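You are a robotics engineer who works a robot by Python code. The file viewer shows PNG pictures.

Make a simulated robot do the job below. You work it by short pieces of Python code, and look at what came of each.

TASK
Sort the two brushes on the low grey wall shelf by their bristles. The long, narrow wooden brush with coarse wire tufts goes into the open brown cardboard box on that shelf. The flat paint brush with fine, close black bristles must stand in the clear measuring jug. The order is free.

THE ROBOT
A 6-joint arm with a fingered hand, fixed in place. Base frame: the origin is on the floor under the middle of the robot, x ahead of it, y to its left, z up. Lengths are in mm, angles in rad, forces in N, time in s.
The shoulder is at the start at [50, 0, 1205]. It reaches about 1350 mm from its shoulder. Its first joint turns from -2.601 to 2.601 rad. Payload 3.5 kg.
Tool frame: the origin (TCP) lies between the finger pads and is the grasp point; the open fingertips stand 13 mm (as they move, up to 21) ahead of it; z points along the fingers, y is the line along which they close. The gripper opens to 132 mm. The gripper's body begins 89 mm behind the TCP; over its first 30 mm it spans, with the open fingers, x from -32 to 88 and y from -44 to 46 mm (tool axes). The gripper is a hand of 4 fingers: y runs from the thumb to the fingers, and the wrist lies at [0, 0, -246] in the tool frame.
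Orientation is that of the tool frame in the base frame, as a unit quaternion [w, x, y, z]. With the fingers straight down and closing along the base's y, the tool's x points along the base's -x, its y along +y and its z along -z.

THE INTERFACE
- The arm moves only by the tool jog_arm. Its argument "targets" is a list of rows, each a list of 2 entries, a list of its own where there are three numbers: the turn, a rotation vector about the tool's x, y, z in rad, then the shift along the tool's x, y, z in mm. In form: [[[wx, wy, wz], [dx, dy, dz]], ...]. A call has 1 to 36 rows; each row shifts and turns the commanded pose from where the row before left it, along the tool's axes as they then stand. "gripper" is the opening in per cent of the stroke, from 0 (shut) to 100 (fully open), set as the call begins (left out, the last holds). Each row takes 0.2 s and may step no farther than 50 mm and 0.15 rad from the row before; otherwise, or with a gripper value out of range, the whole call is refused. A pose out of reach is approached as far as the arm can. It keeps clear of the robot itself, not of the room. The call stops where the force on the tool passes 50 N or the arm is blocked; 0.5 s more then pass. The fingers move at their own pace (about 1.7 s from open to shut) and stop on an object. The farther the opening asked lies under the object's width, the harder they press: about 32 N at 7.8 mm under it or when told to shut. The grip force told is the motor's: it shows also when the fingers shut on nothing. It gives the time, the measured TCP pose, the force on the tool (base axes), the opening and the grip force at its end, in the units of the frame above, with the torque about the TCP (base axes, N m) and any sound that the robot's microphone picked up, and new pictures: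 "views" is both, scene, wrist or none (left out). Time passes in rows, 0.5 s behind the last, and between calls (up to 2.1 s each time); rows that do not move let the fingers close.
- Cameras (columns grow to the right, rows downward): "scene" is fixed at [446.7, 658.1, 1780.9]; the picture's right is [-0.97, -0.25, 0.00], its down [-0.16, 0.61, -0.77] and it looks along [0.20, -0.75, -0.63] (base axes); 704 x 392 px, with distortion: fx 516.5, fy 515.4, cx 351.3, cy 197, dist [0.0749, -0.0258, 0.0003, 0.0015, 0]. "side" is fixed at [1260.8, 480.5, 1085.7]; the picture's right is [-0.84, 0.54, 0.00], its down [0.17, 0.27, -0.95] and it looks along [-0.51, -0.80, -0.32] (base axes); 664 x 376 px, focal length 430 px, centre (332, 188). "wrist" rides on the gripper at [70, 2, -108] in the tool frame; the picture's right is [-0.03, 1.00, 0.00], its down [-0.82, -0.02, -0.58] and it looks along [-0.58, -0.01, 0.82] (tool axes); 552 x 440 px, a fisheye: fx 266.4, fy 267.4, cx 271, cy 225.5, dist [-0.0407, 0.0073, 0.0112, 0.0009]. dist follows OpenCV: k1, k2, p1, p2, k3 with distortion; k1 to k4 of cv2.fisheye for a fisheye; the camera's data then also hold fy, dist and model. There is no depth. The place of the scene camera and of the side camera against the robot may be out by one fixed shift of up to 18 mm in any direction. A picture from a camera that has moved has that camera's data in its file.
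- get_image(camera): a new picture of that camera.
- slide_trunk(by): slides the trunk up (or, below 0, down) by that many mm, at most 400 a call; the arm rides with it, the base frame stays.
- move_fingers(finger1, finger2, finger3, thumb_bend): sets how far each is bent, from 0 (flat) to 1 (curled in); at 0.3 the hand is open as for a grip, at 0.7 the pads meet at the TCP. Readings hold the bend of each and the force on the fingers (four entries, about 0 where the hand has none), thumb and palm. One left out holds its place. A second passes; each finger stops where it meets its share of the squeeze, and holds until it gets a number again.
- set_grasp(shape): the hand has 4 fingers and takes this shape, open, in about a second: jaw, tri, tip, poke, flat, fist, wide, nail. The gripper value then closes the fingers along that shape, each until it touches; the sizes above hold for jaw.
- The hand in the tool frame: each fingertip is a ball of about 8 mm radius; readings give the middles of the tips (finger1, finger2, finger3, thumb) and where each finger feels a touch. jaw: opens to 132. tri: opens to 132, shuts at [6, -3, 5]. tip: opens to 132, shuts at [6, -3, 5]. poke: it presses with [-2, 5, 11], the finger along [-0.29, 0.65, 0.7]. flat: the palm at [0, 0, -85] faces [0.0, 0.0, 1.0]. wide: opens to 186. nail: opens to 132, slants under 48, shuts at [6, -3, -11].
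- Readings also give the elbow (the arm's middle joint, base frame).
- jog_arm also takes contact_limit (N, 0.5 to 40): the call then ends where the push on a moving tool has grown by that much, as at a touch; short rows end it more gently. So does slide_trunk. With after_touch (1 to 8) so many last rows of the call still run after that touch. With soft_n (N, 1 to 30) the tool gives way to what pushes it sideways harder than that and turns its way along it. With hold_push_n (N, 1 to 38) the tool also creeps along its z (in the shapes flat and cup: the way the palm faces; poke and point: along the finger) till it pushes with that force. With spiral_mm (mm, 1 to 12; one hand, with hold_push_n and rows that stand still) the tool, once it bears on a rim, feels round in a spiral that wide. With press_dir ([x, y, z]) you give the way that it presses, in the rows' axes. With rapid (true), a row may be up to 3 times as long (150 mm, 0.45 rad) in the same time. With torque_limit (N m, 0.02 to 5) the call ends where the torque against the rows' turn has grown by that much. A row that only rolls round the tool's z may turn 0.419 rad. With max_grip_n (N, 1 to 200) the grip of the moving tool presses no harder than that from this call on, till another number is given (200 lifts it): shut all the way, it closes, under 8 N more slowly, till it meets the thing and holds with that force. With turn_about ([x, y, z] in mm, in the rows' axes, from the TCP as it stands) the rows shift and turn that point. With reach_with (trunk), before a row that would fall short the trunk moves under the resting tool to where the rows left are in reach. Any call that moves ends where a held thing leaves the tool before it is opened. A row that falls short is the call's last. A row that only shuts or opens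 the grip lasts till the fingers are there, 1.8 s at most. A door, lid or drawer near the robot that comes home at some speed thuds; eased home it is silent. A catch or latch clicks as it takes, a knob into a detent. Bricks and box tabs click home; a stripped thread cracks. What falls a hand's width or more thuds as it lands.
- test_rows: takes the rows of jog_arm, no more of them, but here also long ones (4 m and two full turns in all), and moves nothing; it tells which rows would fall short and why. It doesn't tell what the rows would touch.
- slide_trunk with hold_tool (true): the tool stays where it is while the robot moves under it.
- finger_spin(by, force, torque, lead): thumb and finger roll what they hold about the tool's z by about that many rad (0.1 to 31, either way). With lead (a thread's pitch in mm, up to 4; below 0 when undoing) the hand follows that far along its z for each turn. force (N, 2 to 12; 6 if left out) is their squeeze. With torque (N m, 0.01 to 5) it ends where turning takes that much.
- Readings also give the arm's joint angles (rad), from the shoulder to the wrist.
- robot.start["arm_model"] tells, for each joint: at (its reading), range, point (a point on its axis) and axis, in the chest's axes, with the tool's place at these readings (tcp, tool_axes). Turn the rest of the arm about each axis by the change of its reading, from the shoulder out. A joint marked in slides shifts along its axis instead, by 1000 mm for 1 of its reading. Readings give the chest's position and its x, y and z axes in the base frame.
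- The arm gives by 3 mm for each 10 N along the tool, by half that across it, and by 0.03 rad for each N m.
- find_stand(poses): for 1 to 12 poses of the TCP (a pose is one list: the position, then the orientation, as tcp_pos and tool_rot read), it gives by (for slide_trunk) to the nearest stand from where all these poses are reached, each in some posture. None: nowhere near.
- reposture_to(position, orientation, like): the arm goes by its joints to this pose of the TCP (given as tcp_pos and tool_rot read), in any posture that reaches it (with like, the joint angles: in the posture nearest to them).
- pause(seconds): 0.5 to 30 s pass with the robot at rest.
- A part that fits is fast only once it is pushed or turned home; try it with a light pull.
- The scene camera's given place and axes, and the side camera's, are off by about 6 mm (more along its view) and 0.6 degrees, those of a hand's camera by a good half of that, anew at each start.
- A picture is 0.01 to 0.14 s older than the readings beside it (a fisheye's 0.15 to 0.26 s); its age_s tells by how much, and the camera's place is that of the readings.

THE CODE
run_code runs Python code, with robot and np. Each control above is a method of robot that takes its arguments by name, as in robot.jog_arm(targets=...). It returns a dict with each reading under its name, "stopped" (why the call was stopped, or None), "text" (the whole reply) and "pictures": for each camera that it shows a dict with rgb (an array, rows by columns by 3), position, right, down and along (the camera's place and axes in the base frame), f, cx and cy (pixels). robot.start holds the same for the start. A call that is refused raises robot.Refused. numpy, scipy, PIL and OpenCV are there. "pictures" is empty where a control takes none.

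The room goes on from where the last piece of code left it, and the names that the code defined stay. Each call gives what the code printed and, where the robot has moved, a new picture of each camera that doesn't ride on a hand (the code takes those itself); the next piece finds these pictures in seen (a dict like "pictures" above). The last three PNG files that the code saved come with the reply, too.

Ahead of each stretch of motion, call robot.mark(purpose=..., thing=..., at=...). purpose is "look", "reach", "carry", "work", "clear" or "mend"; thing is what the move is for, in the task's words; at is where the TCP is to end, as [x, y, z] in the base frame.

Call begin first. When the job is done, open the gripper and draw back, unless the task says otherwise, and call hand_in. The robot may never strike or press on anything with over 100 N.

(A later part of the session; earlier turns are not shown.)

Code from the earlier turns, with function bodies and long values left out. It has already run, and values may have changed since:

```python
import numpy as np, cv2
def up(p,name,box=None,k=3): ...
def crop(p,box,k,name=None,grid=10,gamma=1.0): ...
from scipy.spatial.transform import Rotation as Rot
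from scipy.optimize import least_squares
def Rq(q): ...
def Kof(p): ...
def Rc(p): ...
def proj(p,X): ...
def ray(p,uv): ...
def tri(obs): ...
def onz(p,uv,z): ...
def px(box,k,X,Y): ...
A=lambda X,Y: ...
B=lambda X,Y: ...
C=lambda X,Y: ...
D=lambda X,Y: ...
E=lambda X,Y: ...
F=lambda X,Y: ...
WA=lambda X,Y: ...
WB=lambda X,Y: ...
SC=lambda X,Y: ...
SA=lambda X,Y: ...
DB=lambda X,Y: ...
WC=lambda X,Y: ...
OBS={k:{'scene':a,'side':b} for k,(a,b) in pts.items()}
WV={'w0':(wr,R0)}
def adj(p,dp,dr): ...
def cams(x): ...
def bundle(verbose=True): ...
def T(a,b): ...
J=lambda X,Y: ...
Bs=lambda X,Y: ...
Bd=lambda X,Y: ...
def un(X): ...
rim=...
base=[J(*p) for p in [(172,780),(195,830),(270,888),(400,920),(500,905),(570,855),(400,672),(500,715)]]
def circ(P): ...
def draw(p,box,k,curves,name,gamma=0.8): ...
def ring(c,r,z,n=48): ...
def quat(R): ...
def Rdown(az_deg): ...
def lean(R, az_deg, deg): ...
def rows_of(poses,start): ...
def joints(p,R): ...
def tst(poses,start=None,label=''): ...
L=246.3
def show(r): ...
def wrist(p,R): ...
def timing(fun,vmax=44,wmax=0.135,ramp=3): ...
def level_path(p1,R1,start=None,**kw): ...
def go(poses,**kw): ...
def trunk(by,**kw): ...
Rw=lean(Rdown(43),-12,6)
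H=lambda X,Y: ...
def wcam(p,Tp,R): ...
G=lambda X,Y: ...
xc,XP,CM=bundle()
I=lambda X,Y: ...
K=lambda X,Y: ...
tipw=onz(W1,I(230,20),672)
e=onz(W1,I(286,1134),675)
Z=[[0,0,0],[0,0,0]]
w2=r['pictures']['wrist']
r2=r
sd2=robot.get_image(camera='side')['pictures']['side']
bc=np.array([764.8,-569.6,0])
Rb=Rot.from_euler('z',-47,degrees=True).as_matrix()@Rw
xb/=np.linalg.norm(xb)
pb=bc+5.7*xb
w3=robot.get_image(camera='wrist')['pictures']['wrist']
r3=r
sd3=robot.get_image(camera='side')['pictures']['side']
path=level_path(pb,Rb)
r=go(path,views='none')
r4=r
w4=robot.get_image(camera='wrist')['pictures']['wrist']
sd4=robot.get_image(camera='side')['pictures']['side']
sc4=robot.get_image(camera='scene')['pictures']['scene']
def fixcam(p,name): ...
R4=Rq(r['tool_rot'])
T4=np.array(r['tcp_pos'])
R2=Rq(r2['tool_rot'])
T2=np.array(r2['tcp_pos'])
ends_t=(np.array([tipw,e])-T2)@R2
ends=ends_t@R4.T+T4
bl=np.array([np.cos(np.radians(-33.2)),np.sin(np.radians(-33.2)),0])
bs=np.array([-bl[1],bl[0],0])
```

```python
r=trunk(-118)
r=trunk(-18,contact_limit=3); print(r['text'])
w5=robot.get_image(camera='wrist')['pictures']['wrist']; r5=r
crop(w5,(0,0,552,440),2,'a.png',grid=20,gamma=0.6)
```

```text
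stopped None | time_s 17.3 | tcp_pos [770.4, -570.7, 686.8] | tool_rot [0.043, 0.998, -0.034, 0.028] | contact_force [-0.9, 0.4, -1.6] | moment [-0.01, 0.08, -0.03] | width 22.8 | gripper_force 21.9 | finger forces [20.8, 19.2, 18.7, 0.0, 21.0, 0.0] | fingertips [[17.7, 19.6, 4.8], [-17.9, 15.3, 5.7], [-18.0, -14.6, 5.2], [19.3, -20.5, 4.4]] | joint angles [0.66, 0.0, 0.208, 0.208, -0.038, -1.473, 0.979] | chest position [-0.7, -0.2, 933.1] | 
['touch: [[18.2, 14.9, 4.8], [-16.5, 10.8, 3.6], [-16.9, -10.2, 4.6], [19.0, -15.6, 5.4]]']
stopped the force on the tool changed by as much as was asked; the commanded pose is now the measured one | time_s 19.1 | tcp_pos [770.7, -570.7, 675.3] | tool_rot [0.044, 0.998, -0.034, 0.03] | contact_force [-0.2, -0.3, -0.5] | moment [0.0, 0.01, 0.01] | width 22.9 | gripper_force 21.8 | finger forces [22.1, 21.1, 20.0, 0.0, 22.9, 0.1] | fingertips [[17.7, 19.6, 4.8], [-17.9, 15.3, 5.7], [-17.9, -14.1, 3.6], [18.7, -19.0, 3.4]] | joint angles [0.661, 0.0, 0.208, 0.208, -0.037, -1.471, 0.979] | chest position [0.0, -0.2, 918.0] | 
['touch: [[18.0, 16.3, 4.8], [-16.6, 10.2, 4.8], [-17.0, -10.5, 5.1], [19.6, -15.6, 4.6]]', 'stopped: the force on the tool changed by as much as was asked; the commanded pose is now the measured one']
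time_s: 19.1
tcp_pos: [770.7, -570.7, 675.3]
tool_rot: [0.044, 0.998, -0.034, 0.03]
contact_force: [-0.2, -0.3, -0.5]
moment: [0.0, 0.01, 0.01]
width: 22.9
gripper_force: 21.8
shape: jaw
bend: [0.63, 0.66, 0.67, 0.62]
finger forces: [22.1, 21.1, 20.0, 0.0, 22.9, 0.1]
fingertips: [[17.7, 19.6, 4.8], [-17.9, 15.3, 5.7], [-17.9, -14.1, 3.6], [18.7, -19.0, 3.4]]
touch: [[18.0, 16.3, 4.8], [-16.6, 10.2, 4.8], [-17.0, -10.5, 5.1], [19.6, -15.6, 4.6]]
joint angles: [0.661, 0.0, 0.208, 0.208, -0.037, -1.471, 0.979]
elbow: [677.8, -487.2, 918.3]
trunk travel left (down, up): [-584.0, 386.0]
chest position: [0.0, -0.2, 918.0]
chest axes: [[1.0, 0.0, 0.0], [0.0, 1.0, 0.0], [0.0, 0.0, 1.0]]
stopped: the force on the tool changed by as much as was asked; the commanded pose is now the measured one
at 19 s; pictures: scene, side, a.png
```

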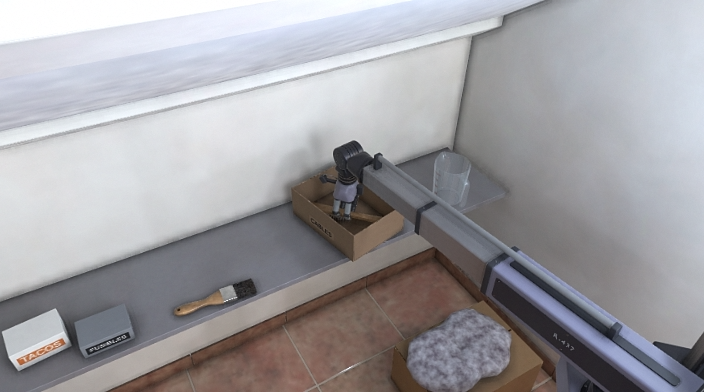

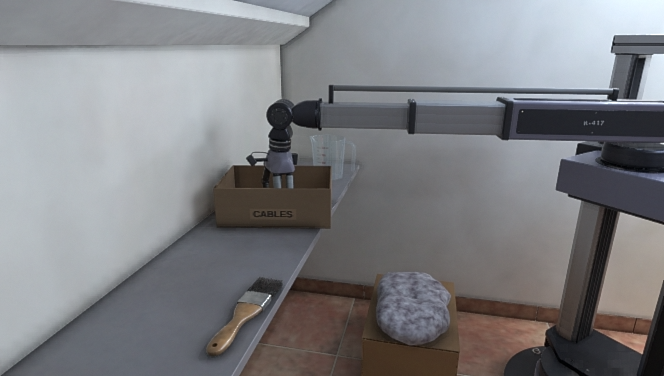

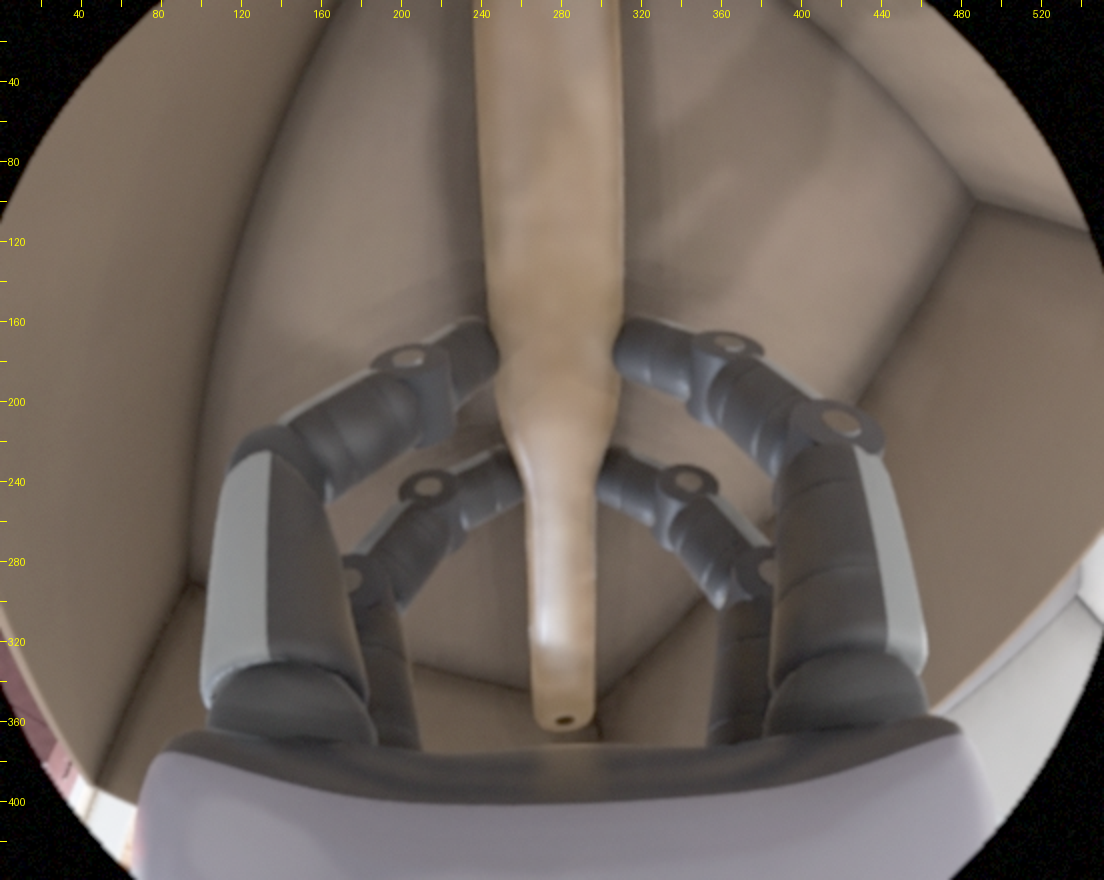

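```python
CMD=[np.array(r5['tcp_pos']),Rq(r5['tool_rot'])]
robot.mark(purpose='clear',thing='wire brush',at=[770.7,-570.7,783])
r=robot.jog_arm(targets=[Z],gripper=42); show(r)
r=trunk(108); r6=r
w6=robot.get_image(camera='wrist')['pictures']['wrist']
crop(w6,(0,0,552,440),2,'a.png',grid=20,gamma=0.6)
dp_=np.array([np.cos(np.radians(40.2)),np.sin(np.radians(40.2)),0])
pp=np.array([1116.5,-84.7,650])-38*dp_; Rp=Rdown(40.2)
path=level_path(pp,Rp); print(len(path),path[-1][0],joints(*path[-1])); t=tst(path); print(t['text'])
if 'every row' in t['text'] and r['width']>45 and max(r['finger forces'])<1:
    robot.mark(purpose='reach',thing='paint brush',at=pp.round(1).tolist())
    r=go(path); r7=r
    w7=robot.get_image(camera='wrist')['pictures']['wrist']
    crop(w7,(0,0,552,440),2,'b.png',grid=20,gamma=0.7)
    crop(w7,(210,70,340,300),5,'c.png',grid=10,gamma=0.7)
```

```text
stopped None | time_s 20.4 | tcp_pos [769.5, -570.3, 674.0] | tool_rot [0.044, 0.998, -0.034, 0.029] | contact_force [-1.3, -0.3, 0.4] | moment [-0.01, 0.01, -0.01] | width 53.9 | gripper_force 0.0 | finger forces [0.1, 0.0, 0.0, 0.0, 0.1, 0.1] | fingertips [[18.1, 35.2, 4.6], [-17.7, 34.9, 4.7], [-18.0, -34.7, 5.2], [19.0, -35.6, 5.2]] | joint angles [0.66, 0.0, 0.208, 0.208, -0.037, -1.471, 0.979] | chest position [-0.7, -0.7, 918.8] | 
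stopped None | time_s 22.2 | tcp_pos [769.8, -570.9, 781.1] | tool_rot [0.044, 0.998, -0.034, 0.029] | contact_force [-1.3, 0.5, 0.6] | moment [0.01, -0.02, 0.01] | width 54.3 | gripper_force 0.0 | finger forces [0.0, 0.0, 0.0, 0.0, 0.1, 0.0] | fingertips [[18.1, 35.2, 4.6], [-17.7, 34.9, 4.7], [-18.0, -34.7, 5.2], [19.0, -35.6, 5.2]] | joint angles [0.66, 0.0, 0.208, 0.208, -0.037, -1.473, 0.979] | chest position [0.7, 0.3, 1026.3] | 
16 [1087.5 -109.2  781.9] {'az': np.float64(-6.0), 'r': 1043, 'h': 1028, 'roll': np.float64(-0.0), 'pitch': np.float64(-1.57), 'r7': np.float64(-2.38)}
 -> every row is in reach
every row is in reach
fingertips at the last pose, as now bent (base frame): [[1122.0, -123.0, 775.0], [1095.0, -147.0, 775.0], [1050.0, -93.0, 775.0], [1078.0, -69.0, 775.0]]
stopped None | time_s 25.9 | tcp_pos [1085.2, -109.2, 780.9] | tool_rot [0.001, 0.939, 0.344, -0.002] | contact_force [0.3, 0.2, 0.3] | moment [0.01, 0.0, 0.0] | width 54.3 | gripper_force 0.1 | finger forces [0.1, 0.1, 0.0, 0.0, 0.0, 0.0] | fingertips [[18.1, 35.2, 4.6], [-17.7, 34.9, 4.7], [-18.0, -34.7, 5.2], [19.0, -35.6, 5.2]] | joint angles [0.105, 0.0, 0.281, 0.281, -0.002, -1.574, 0.764] | chest position [0.7, 0.3, 1026.3] |
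at 26 s; pictures: scene, side, a.png, b.png, c.png
```

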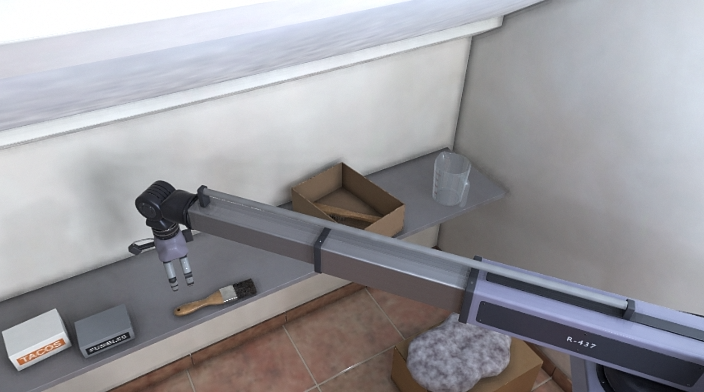

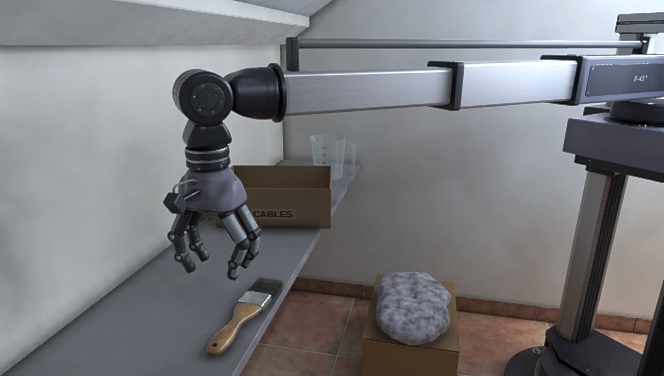

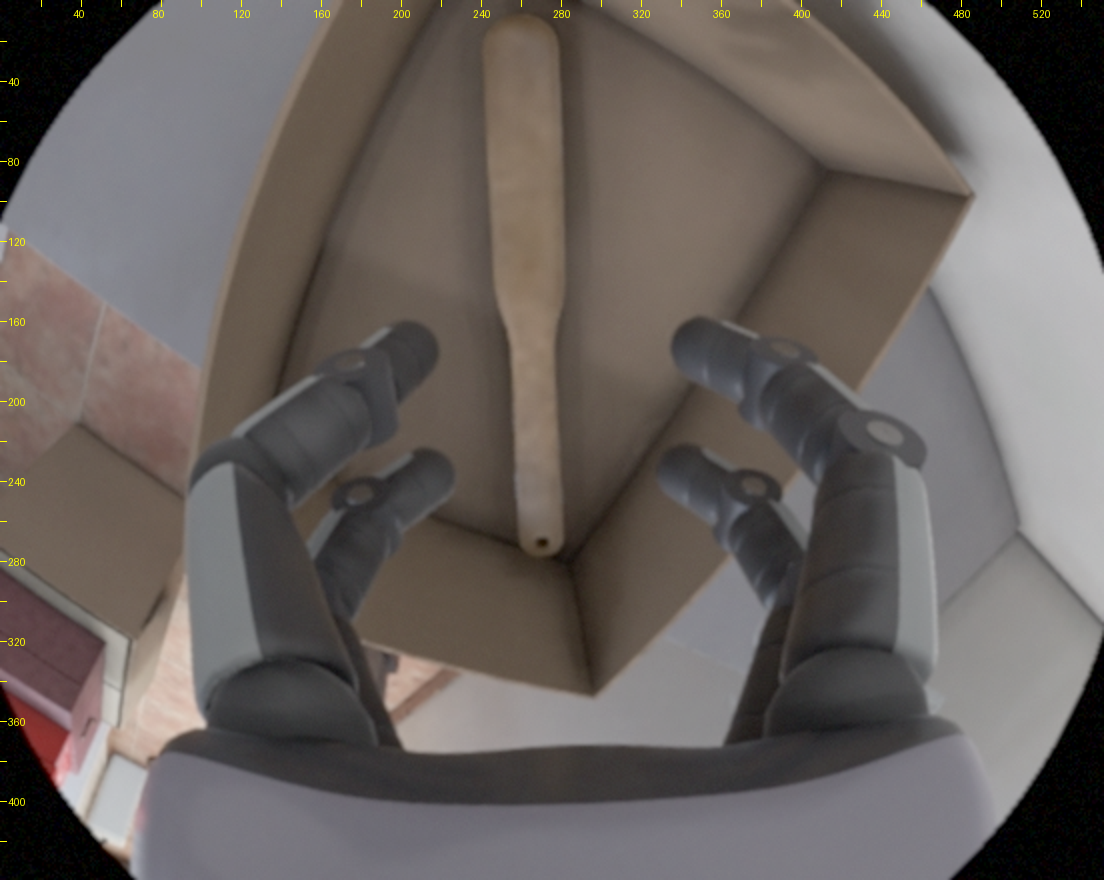

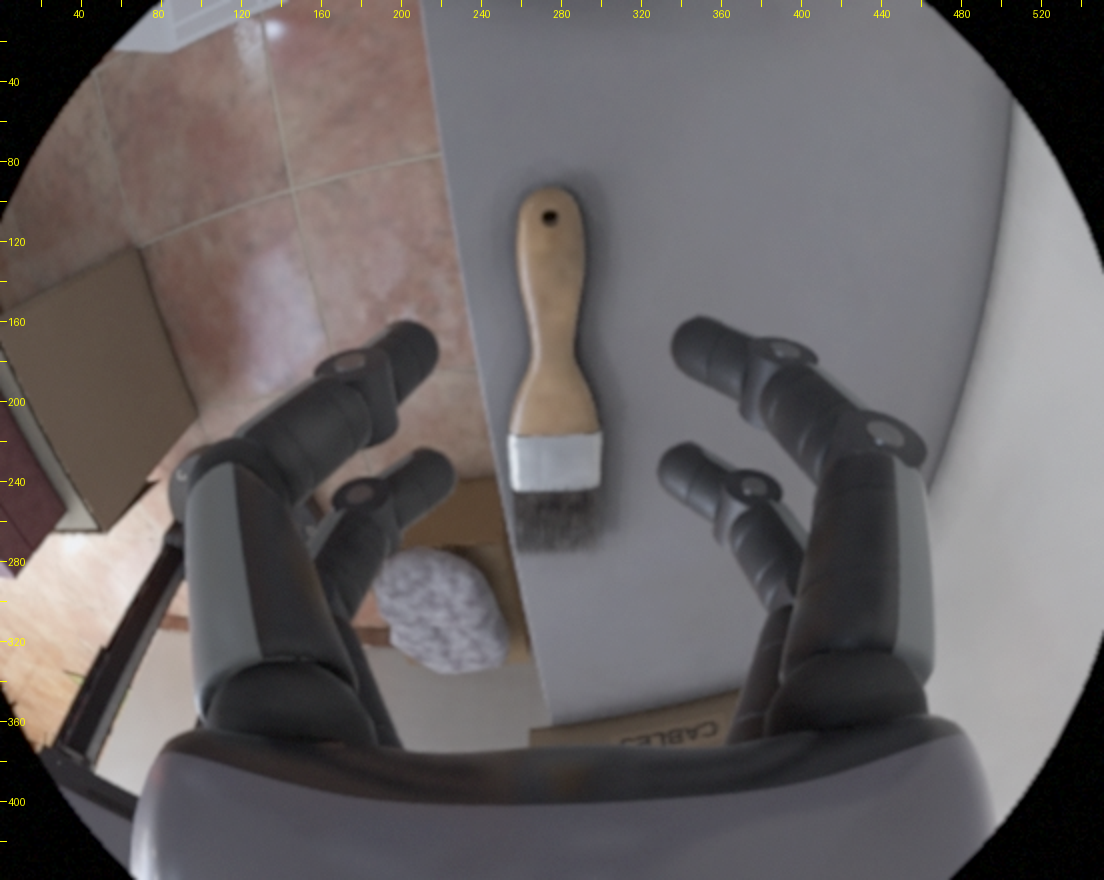

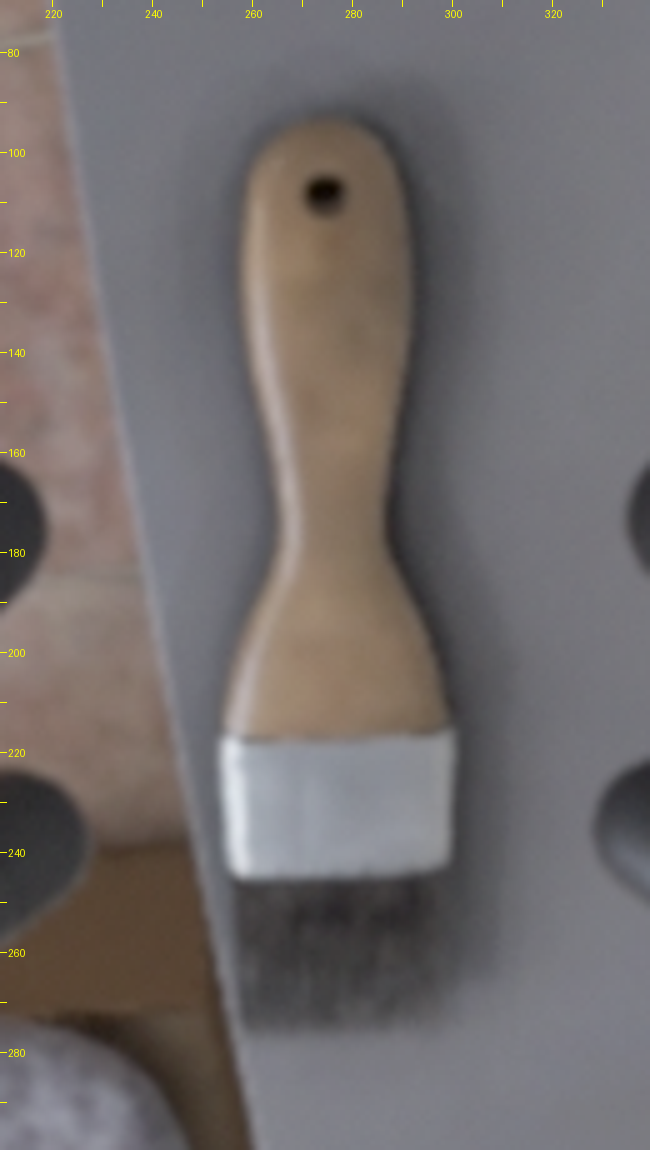

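```python
def addw(name,p,r):
    R=Rq(r['tool_rot']);Tp=np.array(r['tcp_pos']); WV[name]=(wcam(p,Tp,R),R)
for n,p,r in [('w2',w2,r2),('w3',w3,r3),('w4',w4,r4),('w6',w6,r6),('w7',w7,r7)]: addw(n,p,r)
Q=lambda X,Y:px((210,70),5,X,Y)
OBS['paint_hole'].update(w7=Q(325,195),w2=H(80,234),w3=H(246,189))
OBS['box_wall_far'].update(w4=H(937,186),w6=H(974,196))
OBS['box_edge_far'].update(w6=H(595,697))
OBS['box_edge_near_bot'].update(w7=H(529,729))
OBS['box_wall_near_bot'].update(w3=H(643,679))
OBS['shelf_corner_wall']={'scene':C(1003,73),'w4':H(1007,517),'w6':H(1018,530)}
xc,XP,CM=bundle(False)
print(xc[15:18]); 
for n in XP:
    if n.startswith(('paint','ferr','box','shelf')): print(n,XP[n],{cn:tuple(np.round(proj(CM[cn],XP[n])[0]-uv,1).tolist()) for cn,uv in OBS[n].items()})
S_,D_,W7=CM['scene'],CM['side'],CM['w7']
R7=Rq(r7['tool_rot']);T7=np.array(r7['tcp_pos'])
endp=onz(W7,Q(328,120),644);print(endp,(endp-T7)@R7)
for a,b in [((250,180),(402,180)),((242,240),(411,240)),((243,300),(412,300)),((252,370),(404,370)),((268,450),(393,450)),((278,530),(386,530)),((250,620),(420,620)),((221,745),(455,740)),((228,865),(450,860)),((245,1033),(440,1025))]:
    pa,pb=onz(W7,Q(*a),644),onz(W7,Q(*b),644); m=(pa+pb)/2
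    print(m,(m-T7)@R7,'w',np.linalg.norm(pa-pb).round(1),'s',np.linalg.norm(m-endp).round(1))
print('shelf edge',[un(onz(W7,Q(*p),637)) for p in [(60,40),(150,600),(255,1140)]])
print('shelf edge scene',[un(onz(S_,A(*p),637)) for p in [(360,797),(1000,530)]])
print('shelf edge side',[un(onz(D_,B(*p),637)) for p in [(872,745),(1258,108)]])
cr=circ([onz(S_,p,780) for p in rim])[0]; cb=circ([onz(S_,p,637) for p in base])[0]; print(cr,cb)
```

```text
[-1.3 -2.3 -0.1]
paint_hole [1105.5  -93.4  649.3] {'scene': (-0.1, 0.4), 'side': (0.2, -0.3), 'w0': (-0.3, -0.5), 'w1': (-0.2, 1.2), 'w7': (-0.0, 0.2), 'w2': (-0.2, -0.5), 'w3': (2.5, -1.1)}
ferr_back_wall [1032.8 -186.9  648.2] {'scene': (0.0, 0.1), 'side': (-0.0, -0.0)}
ferr_front_wall [1005.  -212.7  647.3] {'scene': (-0.0, -0.1), 'side': (0.0, 0.0)}
ferr_back_edge [1001.1 -150.7  648. ] {'scene': (0.0, 0.1), 'side': (-0.1, -0.1)}
ferr_front_edge [ 973.1 -173.5  649.8] {'scene': (-0.1, -0.2), 'side': (0.1, 0.1)}
box_wall_near [ 947.6 -561.4  743.7] {'scene': (0.2, -0.0), 'side': (0.1, 0.2), 'w0': (-0.1, 0.8)}
box_wall_far [ 828.8 -744.3  742.5] {'scene': (0.1, -0.1), 'side': (-0.1, 0.1), 'w4': (-1.5, 0.7), 'w6': (0.8, -0.5)}
box_edge_far [ 582.4 -581.5  743.3] {'scene': (-0.1, 0.3), 'side': (-0.2, 0.2), 'w6': (0.2, 0.5)}
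box_wall_near_bot [ 947.9 -563.4  637.1] {'scene': (0.3, 0.0), 'side': (-0.2, -0.7), 'w0': (-0.4, 0.3), 'w1': (0.2, -0.3), 'w3': (-1.3, -4.3)}
box_edge_near [ 698.5 -397.9  744.8] {'side': (0.0, 0.0), 'w0': (-0.1, 0.0)}
box_edge_near_bot [ 698.8 -397.3  636.8] {'side': (0.0, -0.4), 'w0': (0.4, -0.1), 'w7': (0.1, -0.4)}
shelf_corner_wall [  496.3 -1088.3   640.3] {'scene': (0.0, 0.1), 'w4': (-0.5, 0.2), 'w6': (0.8, -0.2)}
[1116.5  -85.3  644. ] [ 39.9   1.9 136.7]
[1107.4  -92.2  644. ] [ 28.5   1.3 136.8] w 27.7 s 11.4
[1098.4  -99.6  644. ] [ 16.9   1.1 136.8] w 31.2 s 23.0
[1089.3 -107.2  644. ] [  5.    1.1 136.9] w 31.7 s 34.9
[1078.4 -116.2  644. ] [ -9.1   0.9 136.9] w 29.1 s 49.1
[1065.7 -127.2  644. ] [-25.9   1.1 137. ] w 24.5 s 65.8
[1052.4 -138.5  644. ] [-43.3   1.1 137.1] w 21.8 s 83.3
[1036.8 -152.1  644. ] [-64.1   1.4 137.2] w 35.7 s 104.0
[1013.4 -172.2  644. ] [-94.9   1.6 137.3] w 52.1 s 134.9
[ 987.2 -194.2  644. ] [-129.1    1.5  137.5] w 52.8 s 169.1
[ 944.  -231.2  644. ] [-186.     1.9  137.7] w 51.8 s 226.0
shelf edge [array([752.2, 801.5, 637. ]), array([632.2, 800.5, 637. ]), array([452.7, 799.6, 637. ])]
shelf edge scene [array([741.5, 799.2, 637. ]), array([519.6, 798.6, 637. ])]
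shelf edge side [array([746.4, 799.7, 637. ]), array([413.3, 800. , 637. ])]
[ 462.6 -786.9   60.7] [ 461.9 -785.8   49.2]
at 26 s; pictures: none, as the robot has not moved
```

```python
r=trunk(-(CMD[0][2]-0.7-660))
r=trunk(-12,contact_limit=2); r8=r
w8=robot.get_image(camera='wrist')['pictures']['wrist']
crop(w8,(0,0,552,440),2,'a.png',grid=20,gamma=0.7)
sd8=robot.get_image(camera='side')['pictures']['side']
crop(sd8,(160,250,300,376),7,'b.png',gamma=0.7)
```

```text
stopped None | time_s 27.8 | tcp_pos [1085.0, -108.6, 659.2] | tool_rot [0.001, 0.939, 0.344, -0.001] | contact_force [0.0, -0.2, -0.6] | moment [0.01, 0.0, 0.01] | width 54.3 | gripper_force 0.0 | finger forces [0.1, 0.0, 0.1, 0.0, 0.1, 0.0] | fingertips [[18.1, 35.2, 4.6], [-17.7, 34.9, 4.7], [-18.0, -34.7, 5.2], [19.0, -35.6, 5.2]] | joint angles [0.105, 0.0, 0.281, 0.281, -0.002, -1.574, 0.764] | chest position [-0.4, -0.4, 905.6] | 
stopped the force on the tool changed by as much as was asked; the commanded pose is now the measured one | time_s 29.2 | tcp_pos [1085.0, -109.1, 650.2] | tool_rot [0.001, 0.939, 0.344, -0.001] | contact_force [0.6, 0.2, 1.3] | moment [-0.04, -0.01, -0.01] | width 54.7 | gripper_force 0.2 | finger forces [1.0, 0.1, 0.0, 0.1, 0.1, 0.0] | fingertips [[18.5, 35.1, 4.7], [-17.8, 36.3, 4.9], [-18.0, -34.7, 5.2], [19.0, -35.6, 5.2]] | joint angles [0.105, 0.0, 0.281, 0.281, -0.002, -1.573, 0.764] | chest position [0.1, 0.3, 896.9] | 
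['touch: [[20.0, 36.9, 14.7], -, -, -]', 'stopped: the force on the tool changed by as much as was asked; the commanded pose is now the measured one']
at 29 s; pictures: scene, side, a.png, b.png
```

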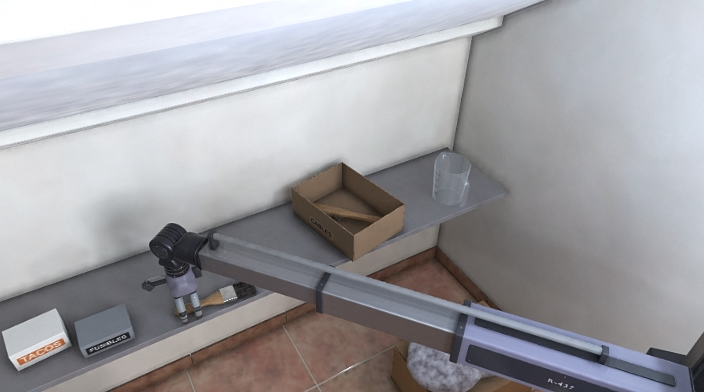

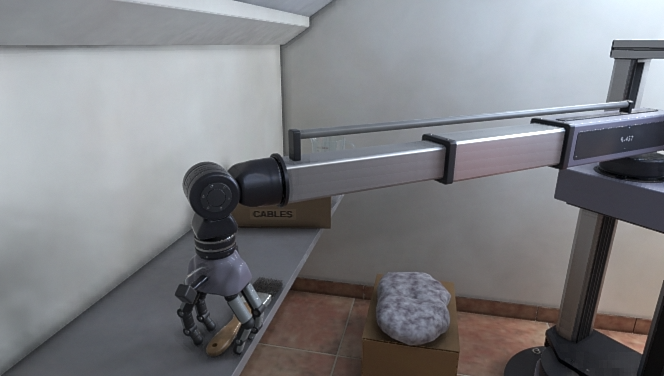

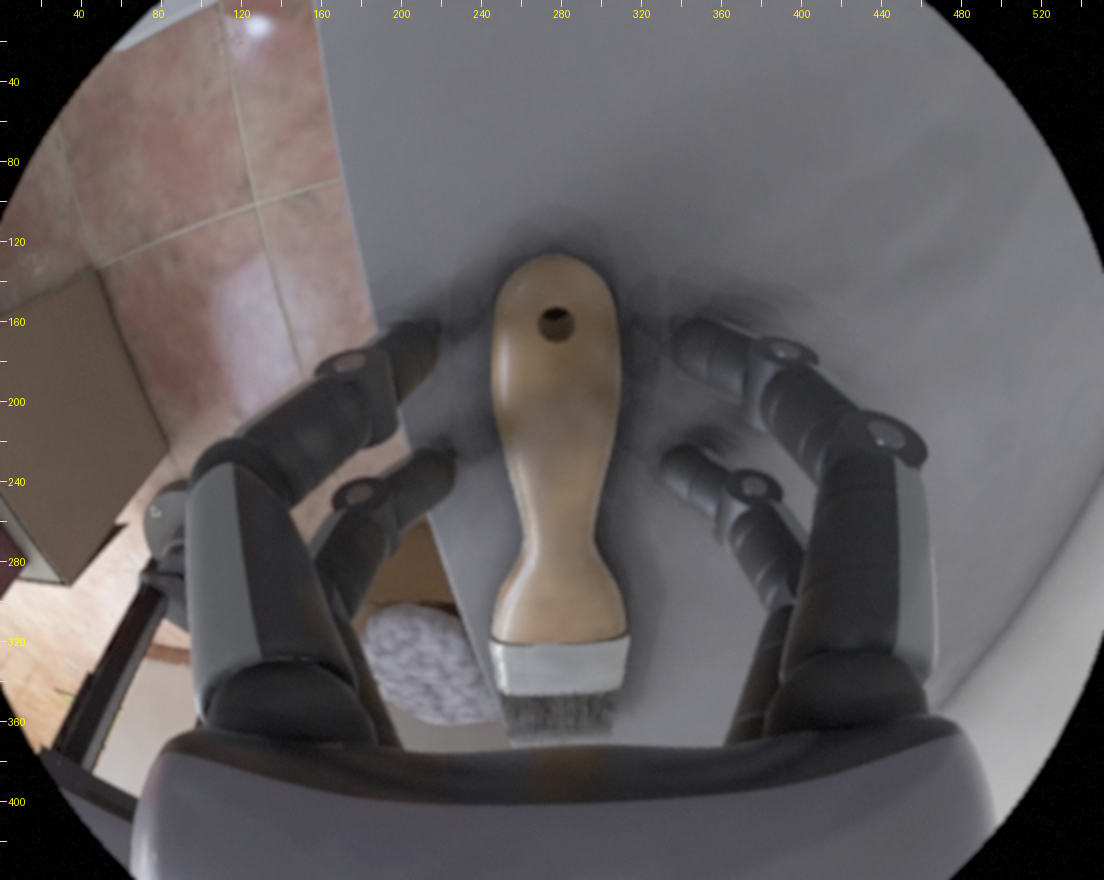

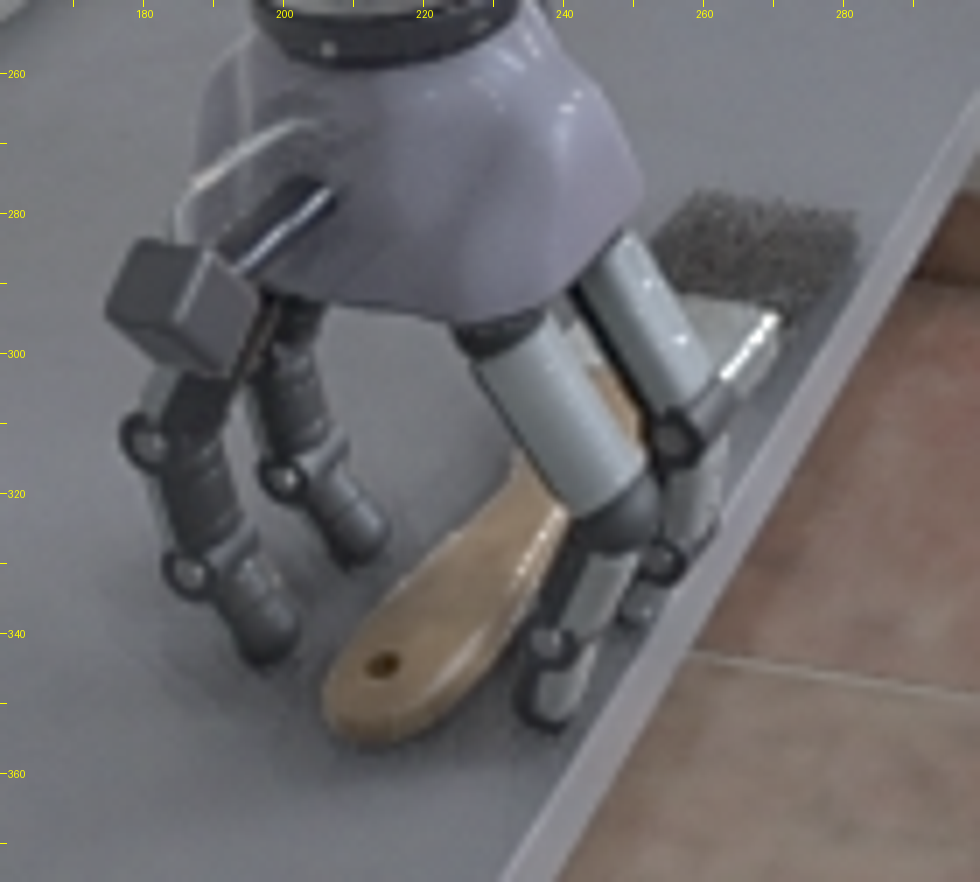

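```python
r=robot.jog_arm(targets=[Z,Z,Z],gripper=0,max_grip_n=22); show(r); r9=r
w9=robot.get_image(camera='wrist')['pictures']['wrist']
crop(w9,(0,0,552,440),2,'a.png',grid=20,gamma=0.7)
sd9=robot.get_image(camera='side')['pictures']['side']
crop(sd9,(160,250,300,376),7,'b.png',gamma=0.7)
```

```text
stopped None | time_s 31.3 | tcp_pos [1085.0, -109.1, 650.0] | tool_rot [0.0, 0.939, 0.345, 0.0] | contact_force [-0.2, -0.4, 0.5] | moment [0.05, -0.05, 0.04] | width 22.4 | gripper_force 22.2 | finger forces [20.3, 19.9, 18.3, 0.0, 21.6, 0.0] | fingertips [[17.7, 21.8, 5.0], [-17.6, 19.6, 4.1], [-17.6, -17.6, 3.9], [19.1, -16.7, 4.8]] | joint angles [0.105, 0.0, 0.281, 0.281, -0.002, -1.573, 0.764] | chest position [0.2, 0.3, 896.8] | 
['touch: [[16.8, 16.5, 4.8], [-17.3, 14.9, 5.6], [-17.9, -11.8, 5.5], [19.0, -13.5, 4.7]]']
at 31 s; pictures: scene, side, a.png, b.png
```

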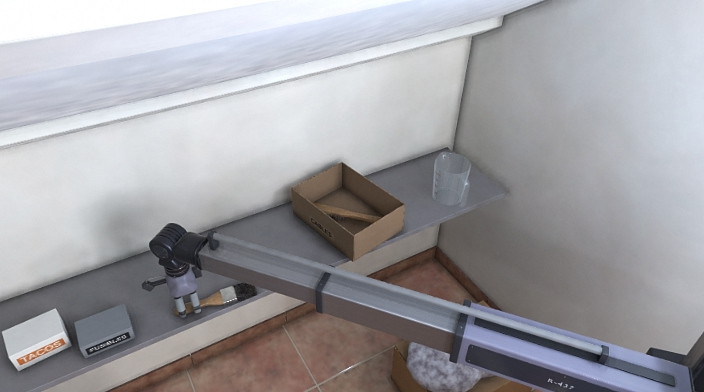

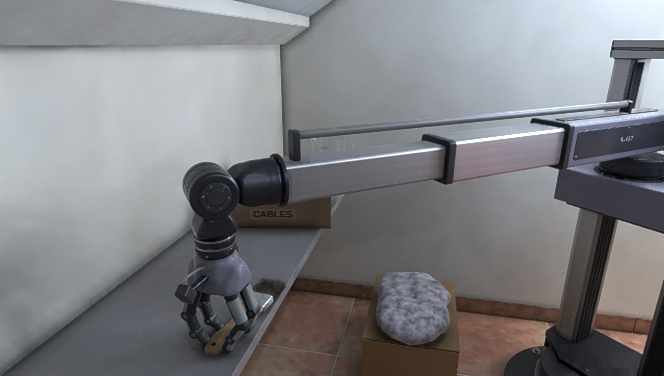

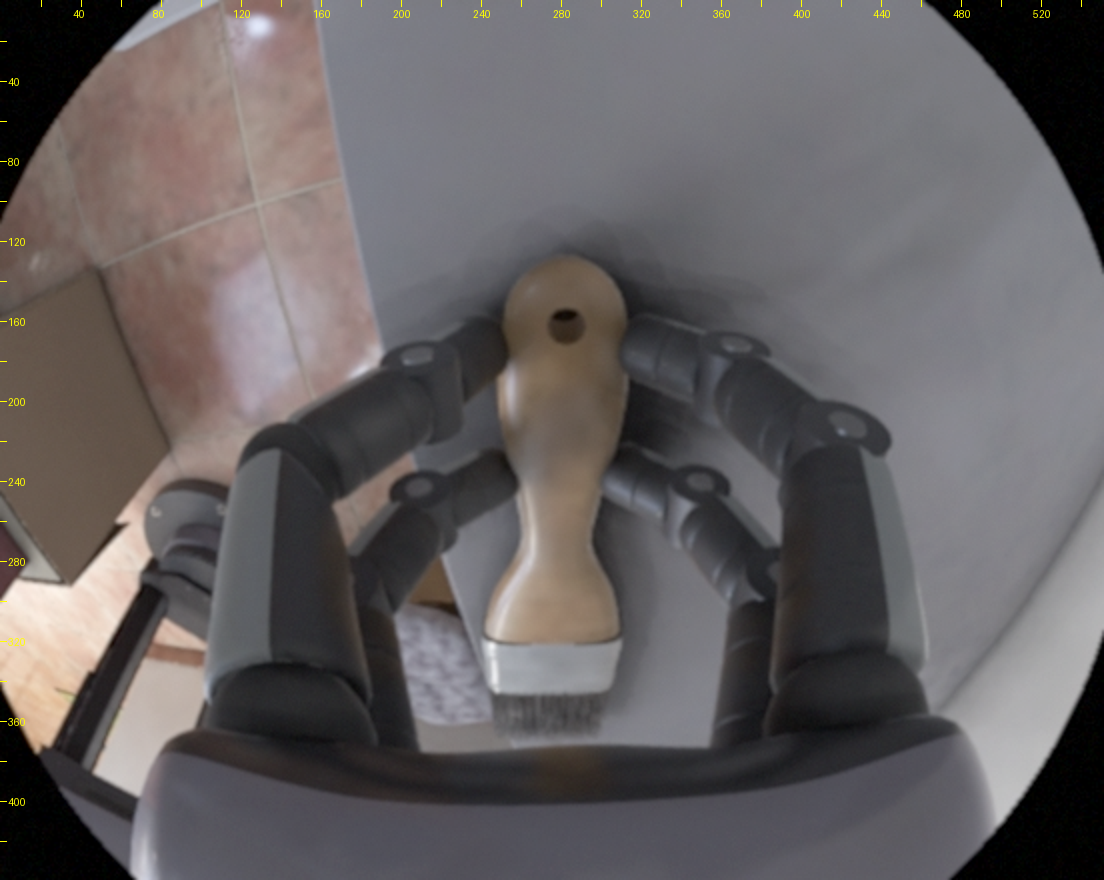

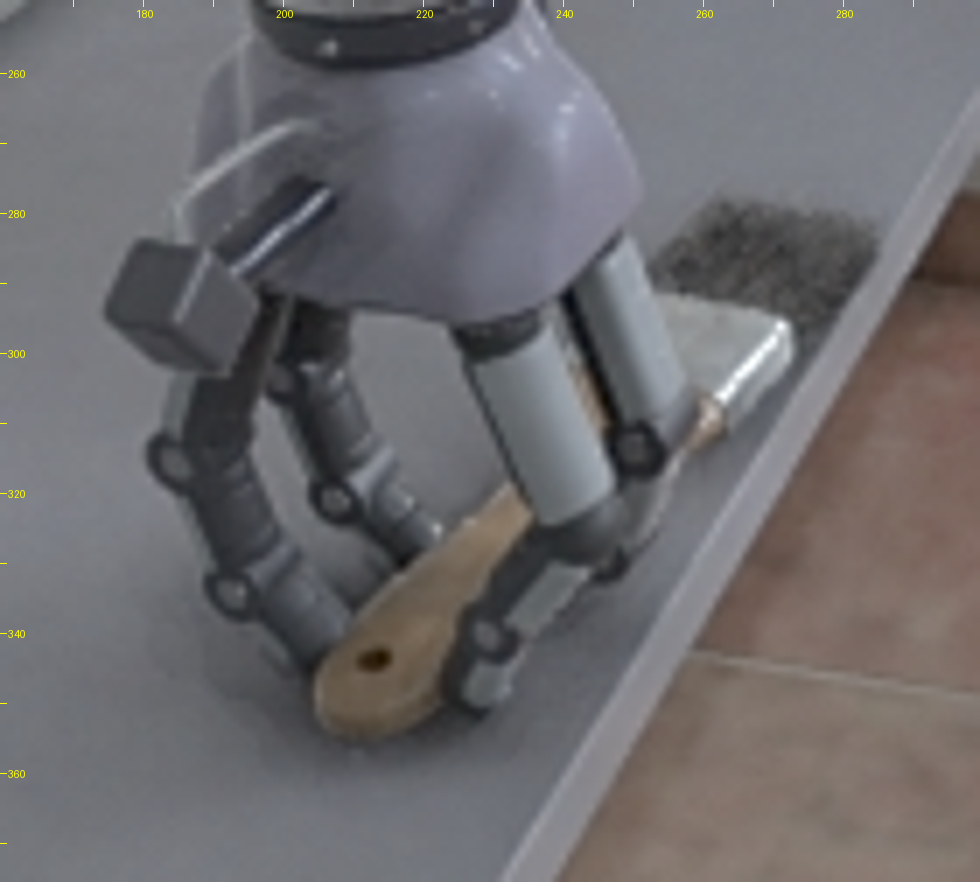

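```python
CMD=[np.array(r8['tcp_pos']),Rq(r8['tool_rot'])]
robot.mark(purpose='carry',thing='paint brush',at=[478,-819,815])
r=trunk(186); r10=r
w10=robot.get_image(camera='wrist')['pictures']['wrist']
crop(w10,(200,100,360,390),4,'a.png',grid=10,gamma=0.7)
sd10=robot.get_image(camera='side')['pictures']['side']
sc10=robot.get_image(camera='scene')['pictures']['scene']
crop(sd10,(170,160,300,270),8,'b.png',gamma=0.7)
crop(sc10,(140,220,260,310),9,'c.png',gamma=0.7)
```

```text
stopped None | time_s 33.8 | tcp_pos [1085.1, -108.6, 836.3] | tool_rot [0.0, 0.939, 0.343, 0.0] | contact_force [0.1, -0.3, 0.0] | moment [0.09, -0.02, 0.0] | width 22.4 | gripper_force 21.7 | finger forces [20.5, 19.8, 18.4, 0.1, 21.9, 0.0] | fingertips [[17.7, 21.8, 5.0], [-17.6, 19.6, 4.1], [-17.6, -17.6, 3.9], [19.1, -16.7, 4.8]] | joint angles [0.105, 0.0, 0.281, 0.281, 0.0, -1.573, 0.763] | chest position [0.7, 0.4, 1083.3] | 
['touch: [[17.1, 16.4, 4.6], [-17.3, 14.1, 4.5], [-18.6, -11.1, 4.9], [18.2, -12.3, 5.5]]']
at 34 s; pictures: scene, side, a.png, b.png, c.png
```

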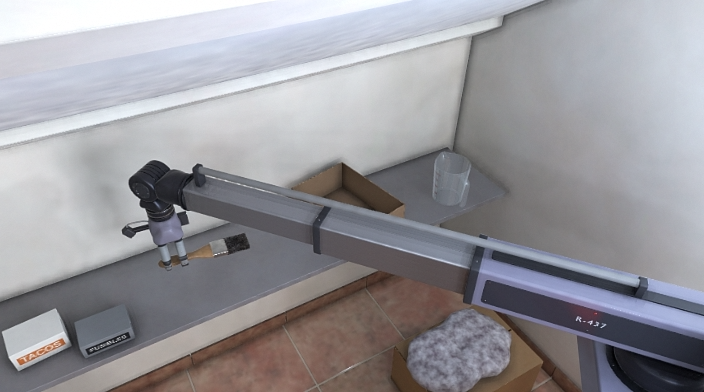

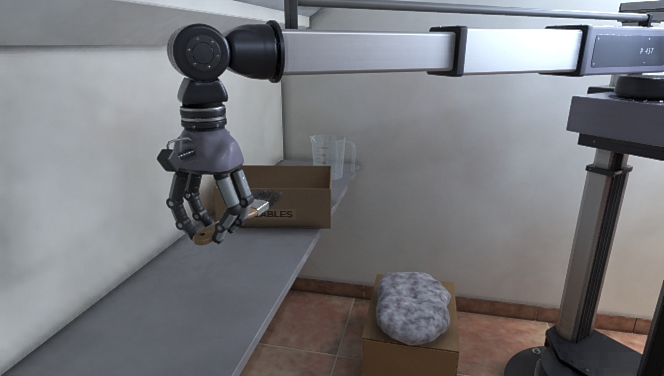

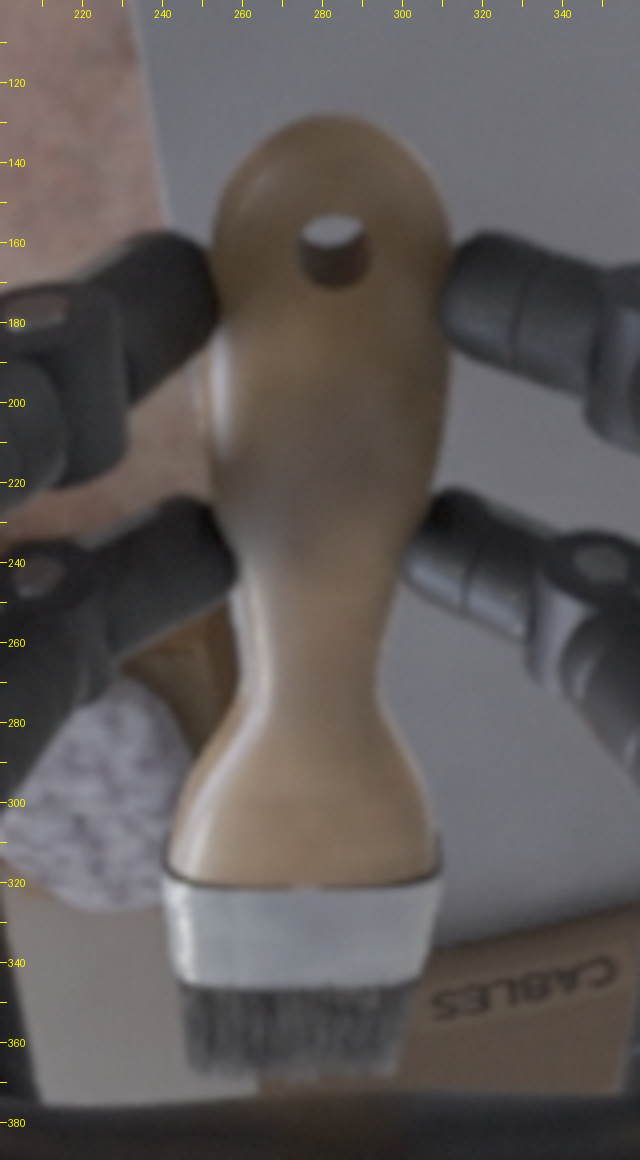

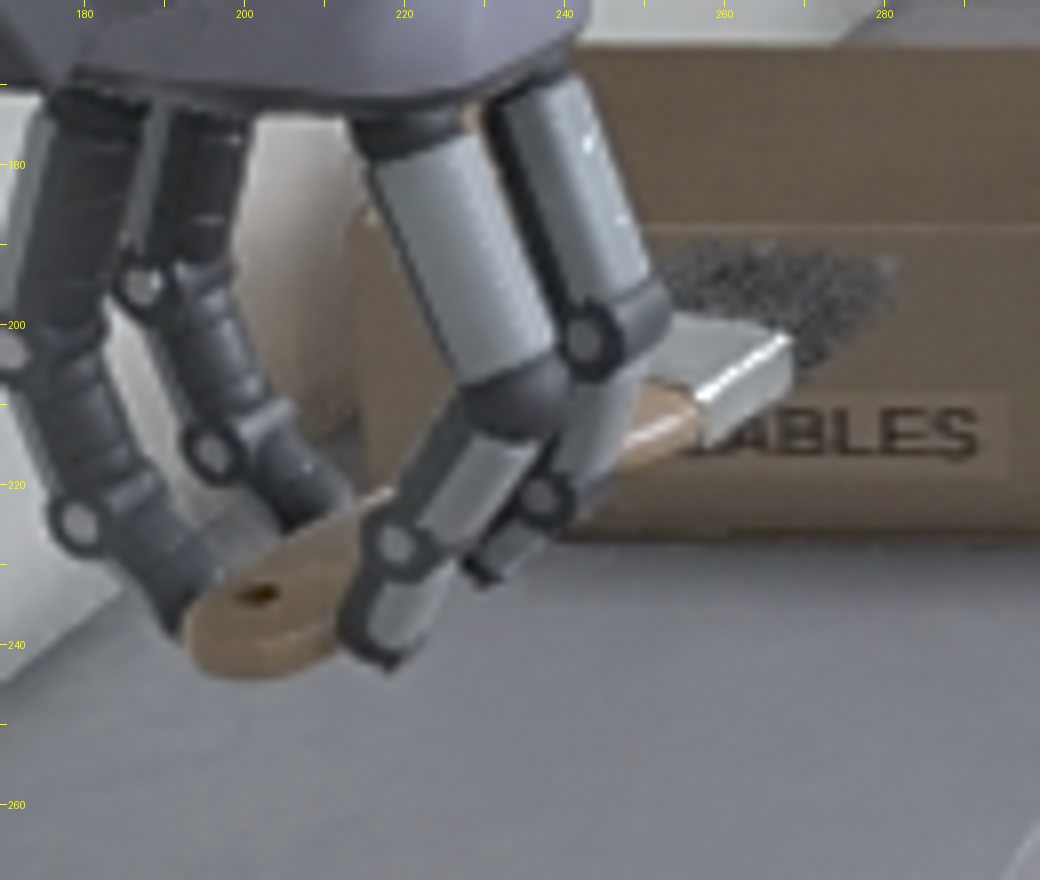

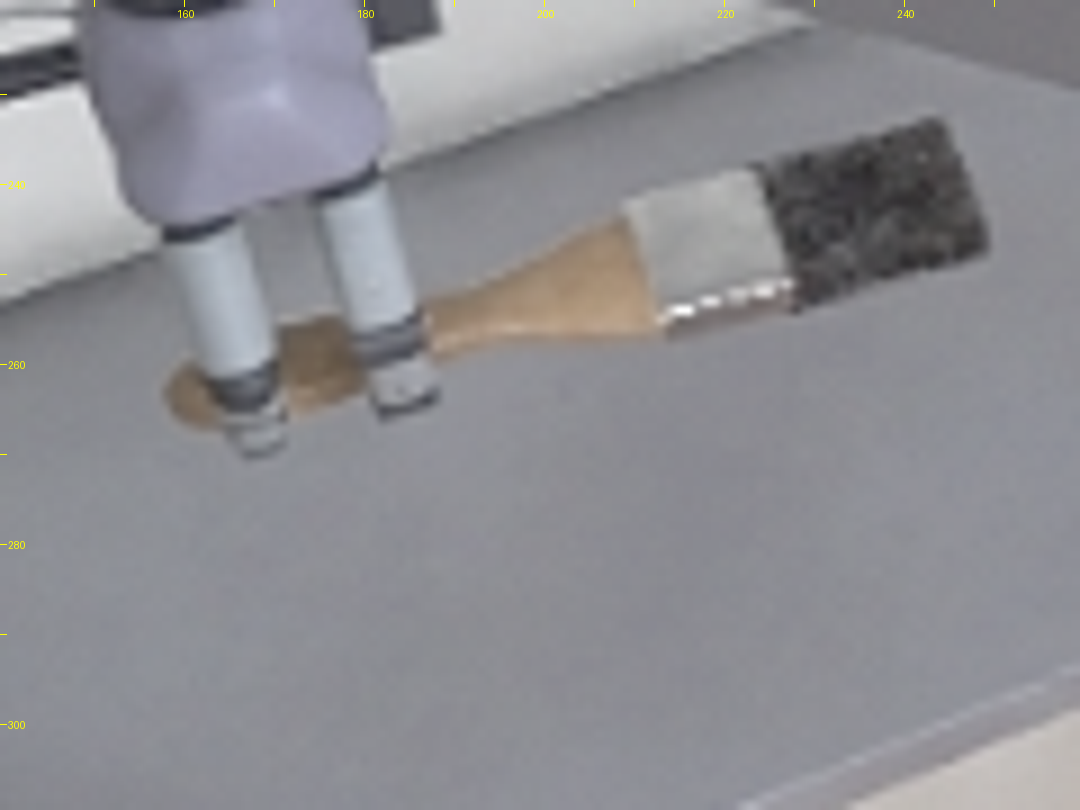

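```python
addw('w10',w10,r10); CM=cams(xc); W10=CM['w10']
Ra=Rq(r10['tool_rot']);Ta=np.array(r10['tcp_pos'])
a_=lambda X,Y:px((200,100),4,X,Y); b_=lambda X,Y:px((170,160),8,X,Y); c_=lambda X,Y:px((140,220),9,X,Y)
for n,ob in [('tip edge',[(W10,a_(188,1078)),(D_,b_(898,258)),(S_,c_(988,240))]),('tip wall',[(W10,a_(398,1075)),(S_,c_(940,117))]),('ferr edge',[(W10,a_(178,982)),(D_,b_(786,336)),(S_,c_(792,286))]),('hole',[(W10,a_(333,252)),(D_,b_(257,595))])]:
    X,e_=tri(ob); print(n,(X-Ta)@Ra,e_)
TIP=np.array([-184,-5.5,5.0])
JC=np.array([462.3,-787.0])
def pose_j(az,r,beta,rel,h):
    # arm azimuth, wrist radius, tool z beta below level (radial), rel = turn of tool x about tool z
    e=np.array([np.cos(az),np.sin(az),0]); up_=np.array([0,0,1.])
    z=e*np.cos(beta)-up_*np.sin(beta); x=e*np.sin(beta)+up_*np.cos(beta)
    R=np.c_[x,np.cross(z,x),z]@Rot.from_rotvec([0,0,-rel]).as_matrix()
    return np.array([50,0,h])+r*e+L*z,R
Wn=wrist(*CMD); az0=np.arctan2(Wn[1],Wn[0]-50); r0=np.hypot(Wn[1],Wn[0]-50); h=Wn[2]
rel0=np.arctan2(CMD[1][1,0],CMD[1][0,0])-az0
p,R=pose_j(az0,r0,np.pi/2,rel0,h); print(p,CMD[0],Rot.from_matrix(R.T@CMD[1]).magnitude())
beta=np.radians(18); rel1=np.radians(-2.0)
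for rl in (-0.04,0.04):
    p,R=pose_j(-1.09,690,beta,rl,h); ax=R@(np.array([29,2.5,5])-TIP); print(rl,ax@np.array([np.sin(1.09),np.cos(1.09),0]))
def solve_j(off,rel1):
    def f(v):
        p,R=pose_j(v[0],v[1],beta,rel1,h); e=np.array([np.cos(v[0]),np.sin(v[0])]); return (p+R@TIP)[:2]-(JC+off*e)
    return least_squares(f,[-1.09,690]).x
```

```text
tip edge [-181.4  -31.     1.4] [array([ 0.5, -0.5]), array([1.2, 0.5]), array([-0.4, -0.7])]
tip wall [-183.6   20.8    1.7] [array([0.2, 0.2]), array([0. , 0.1])]
ferr edge [-126.4  -27.9    0.3] [array([ 0.2, -1.1]), array([ 0.7, -0. ]), array([-0.2, -0.5])]
hole [26.3  3.2 -1.5] [array([ 0.6, -0.6]), array([ 0.3, -0.1])]
[1085.3 -108.5  836.2] [1085.  -109.1  836.2] 0.0028283450445544863
-0.04 -16.5113290350409
0.04 0.5241273284652479
at 34 s; pictures: none, as the robot has not moved
```

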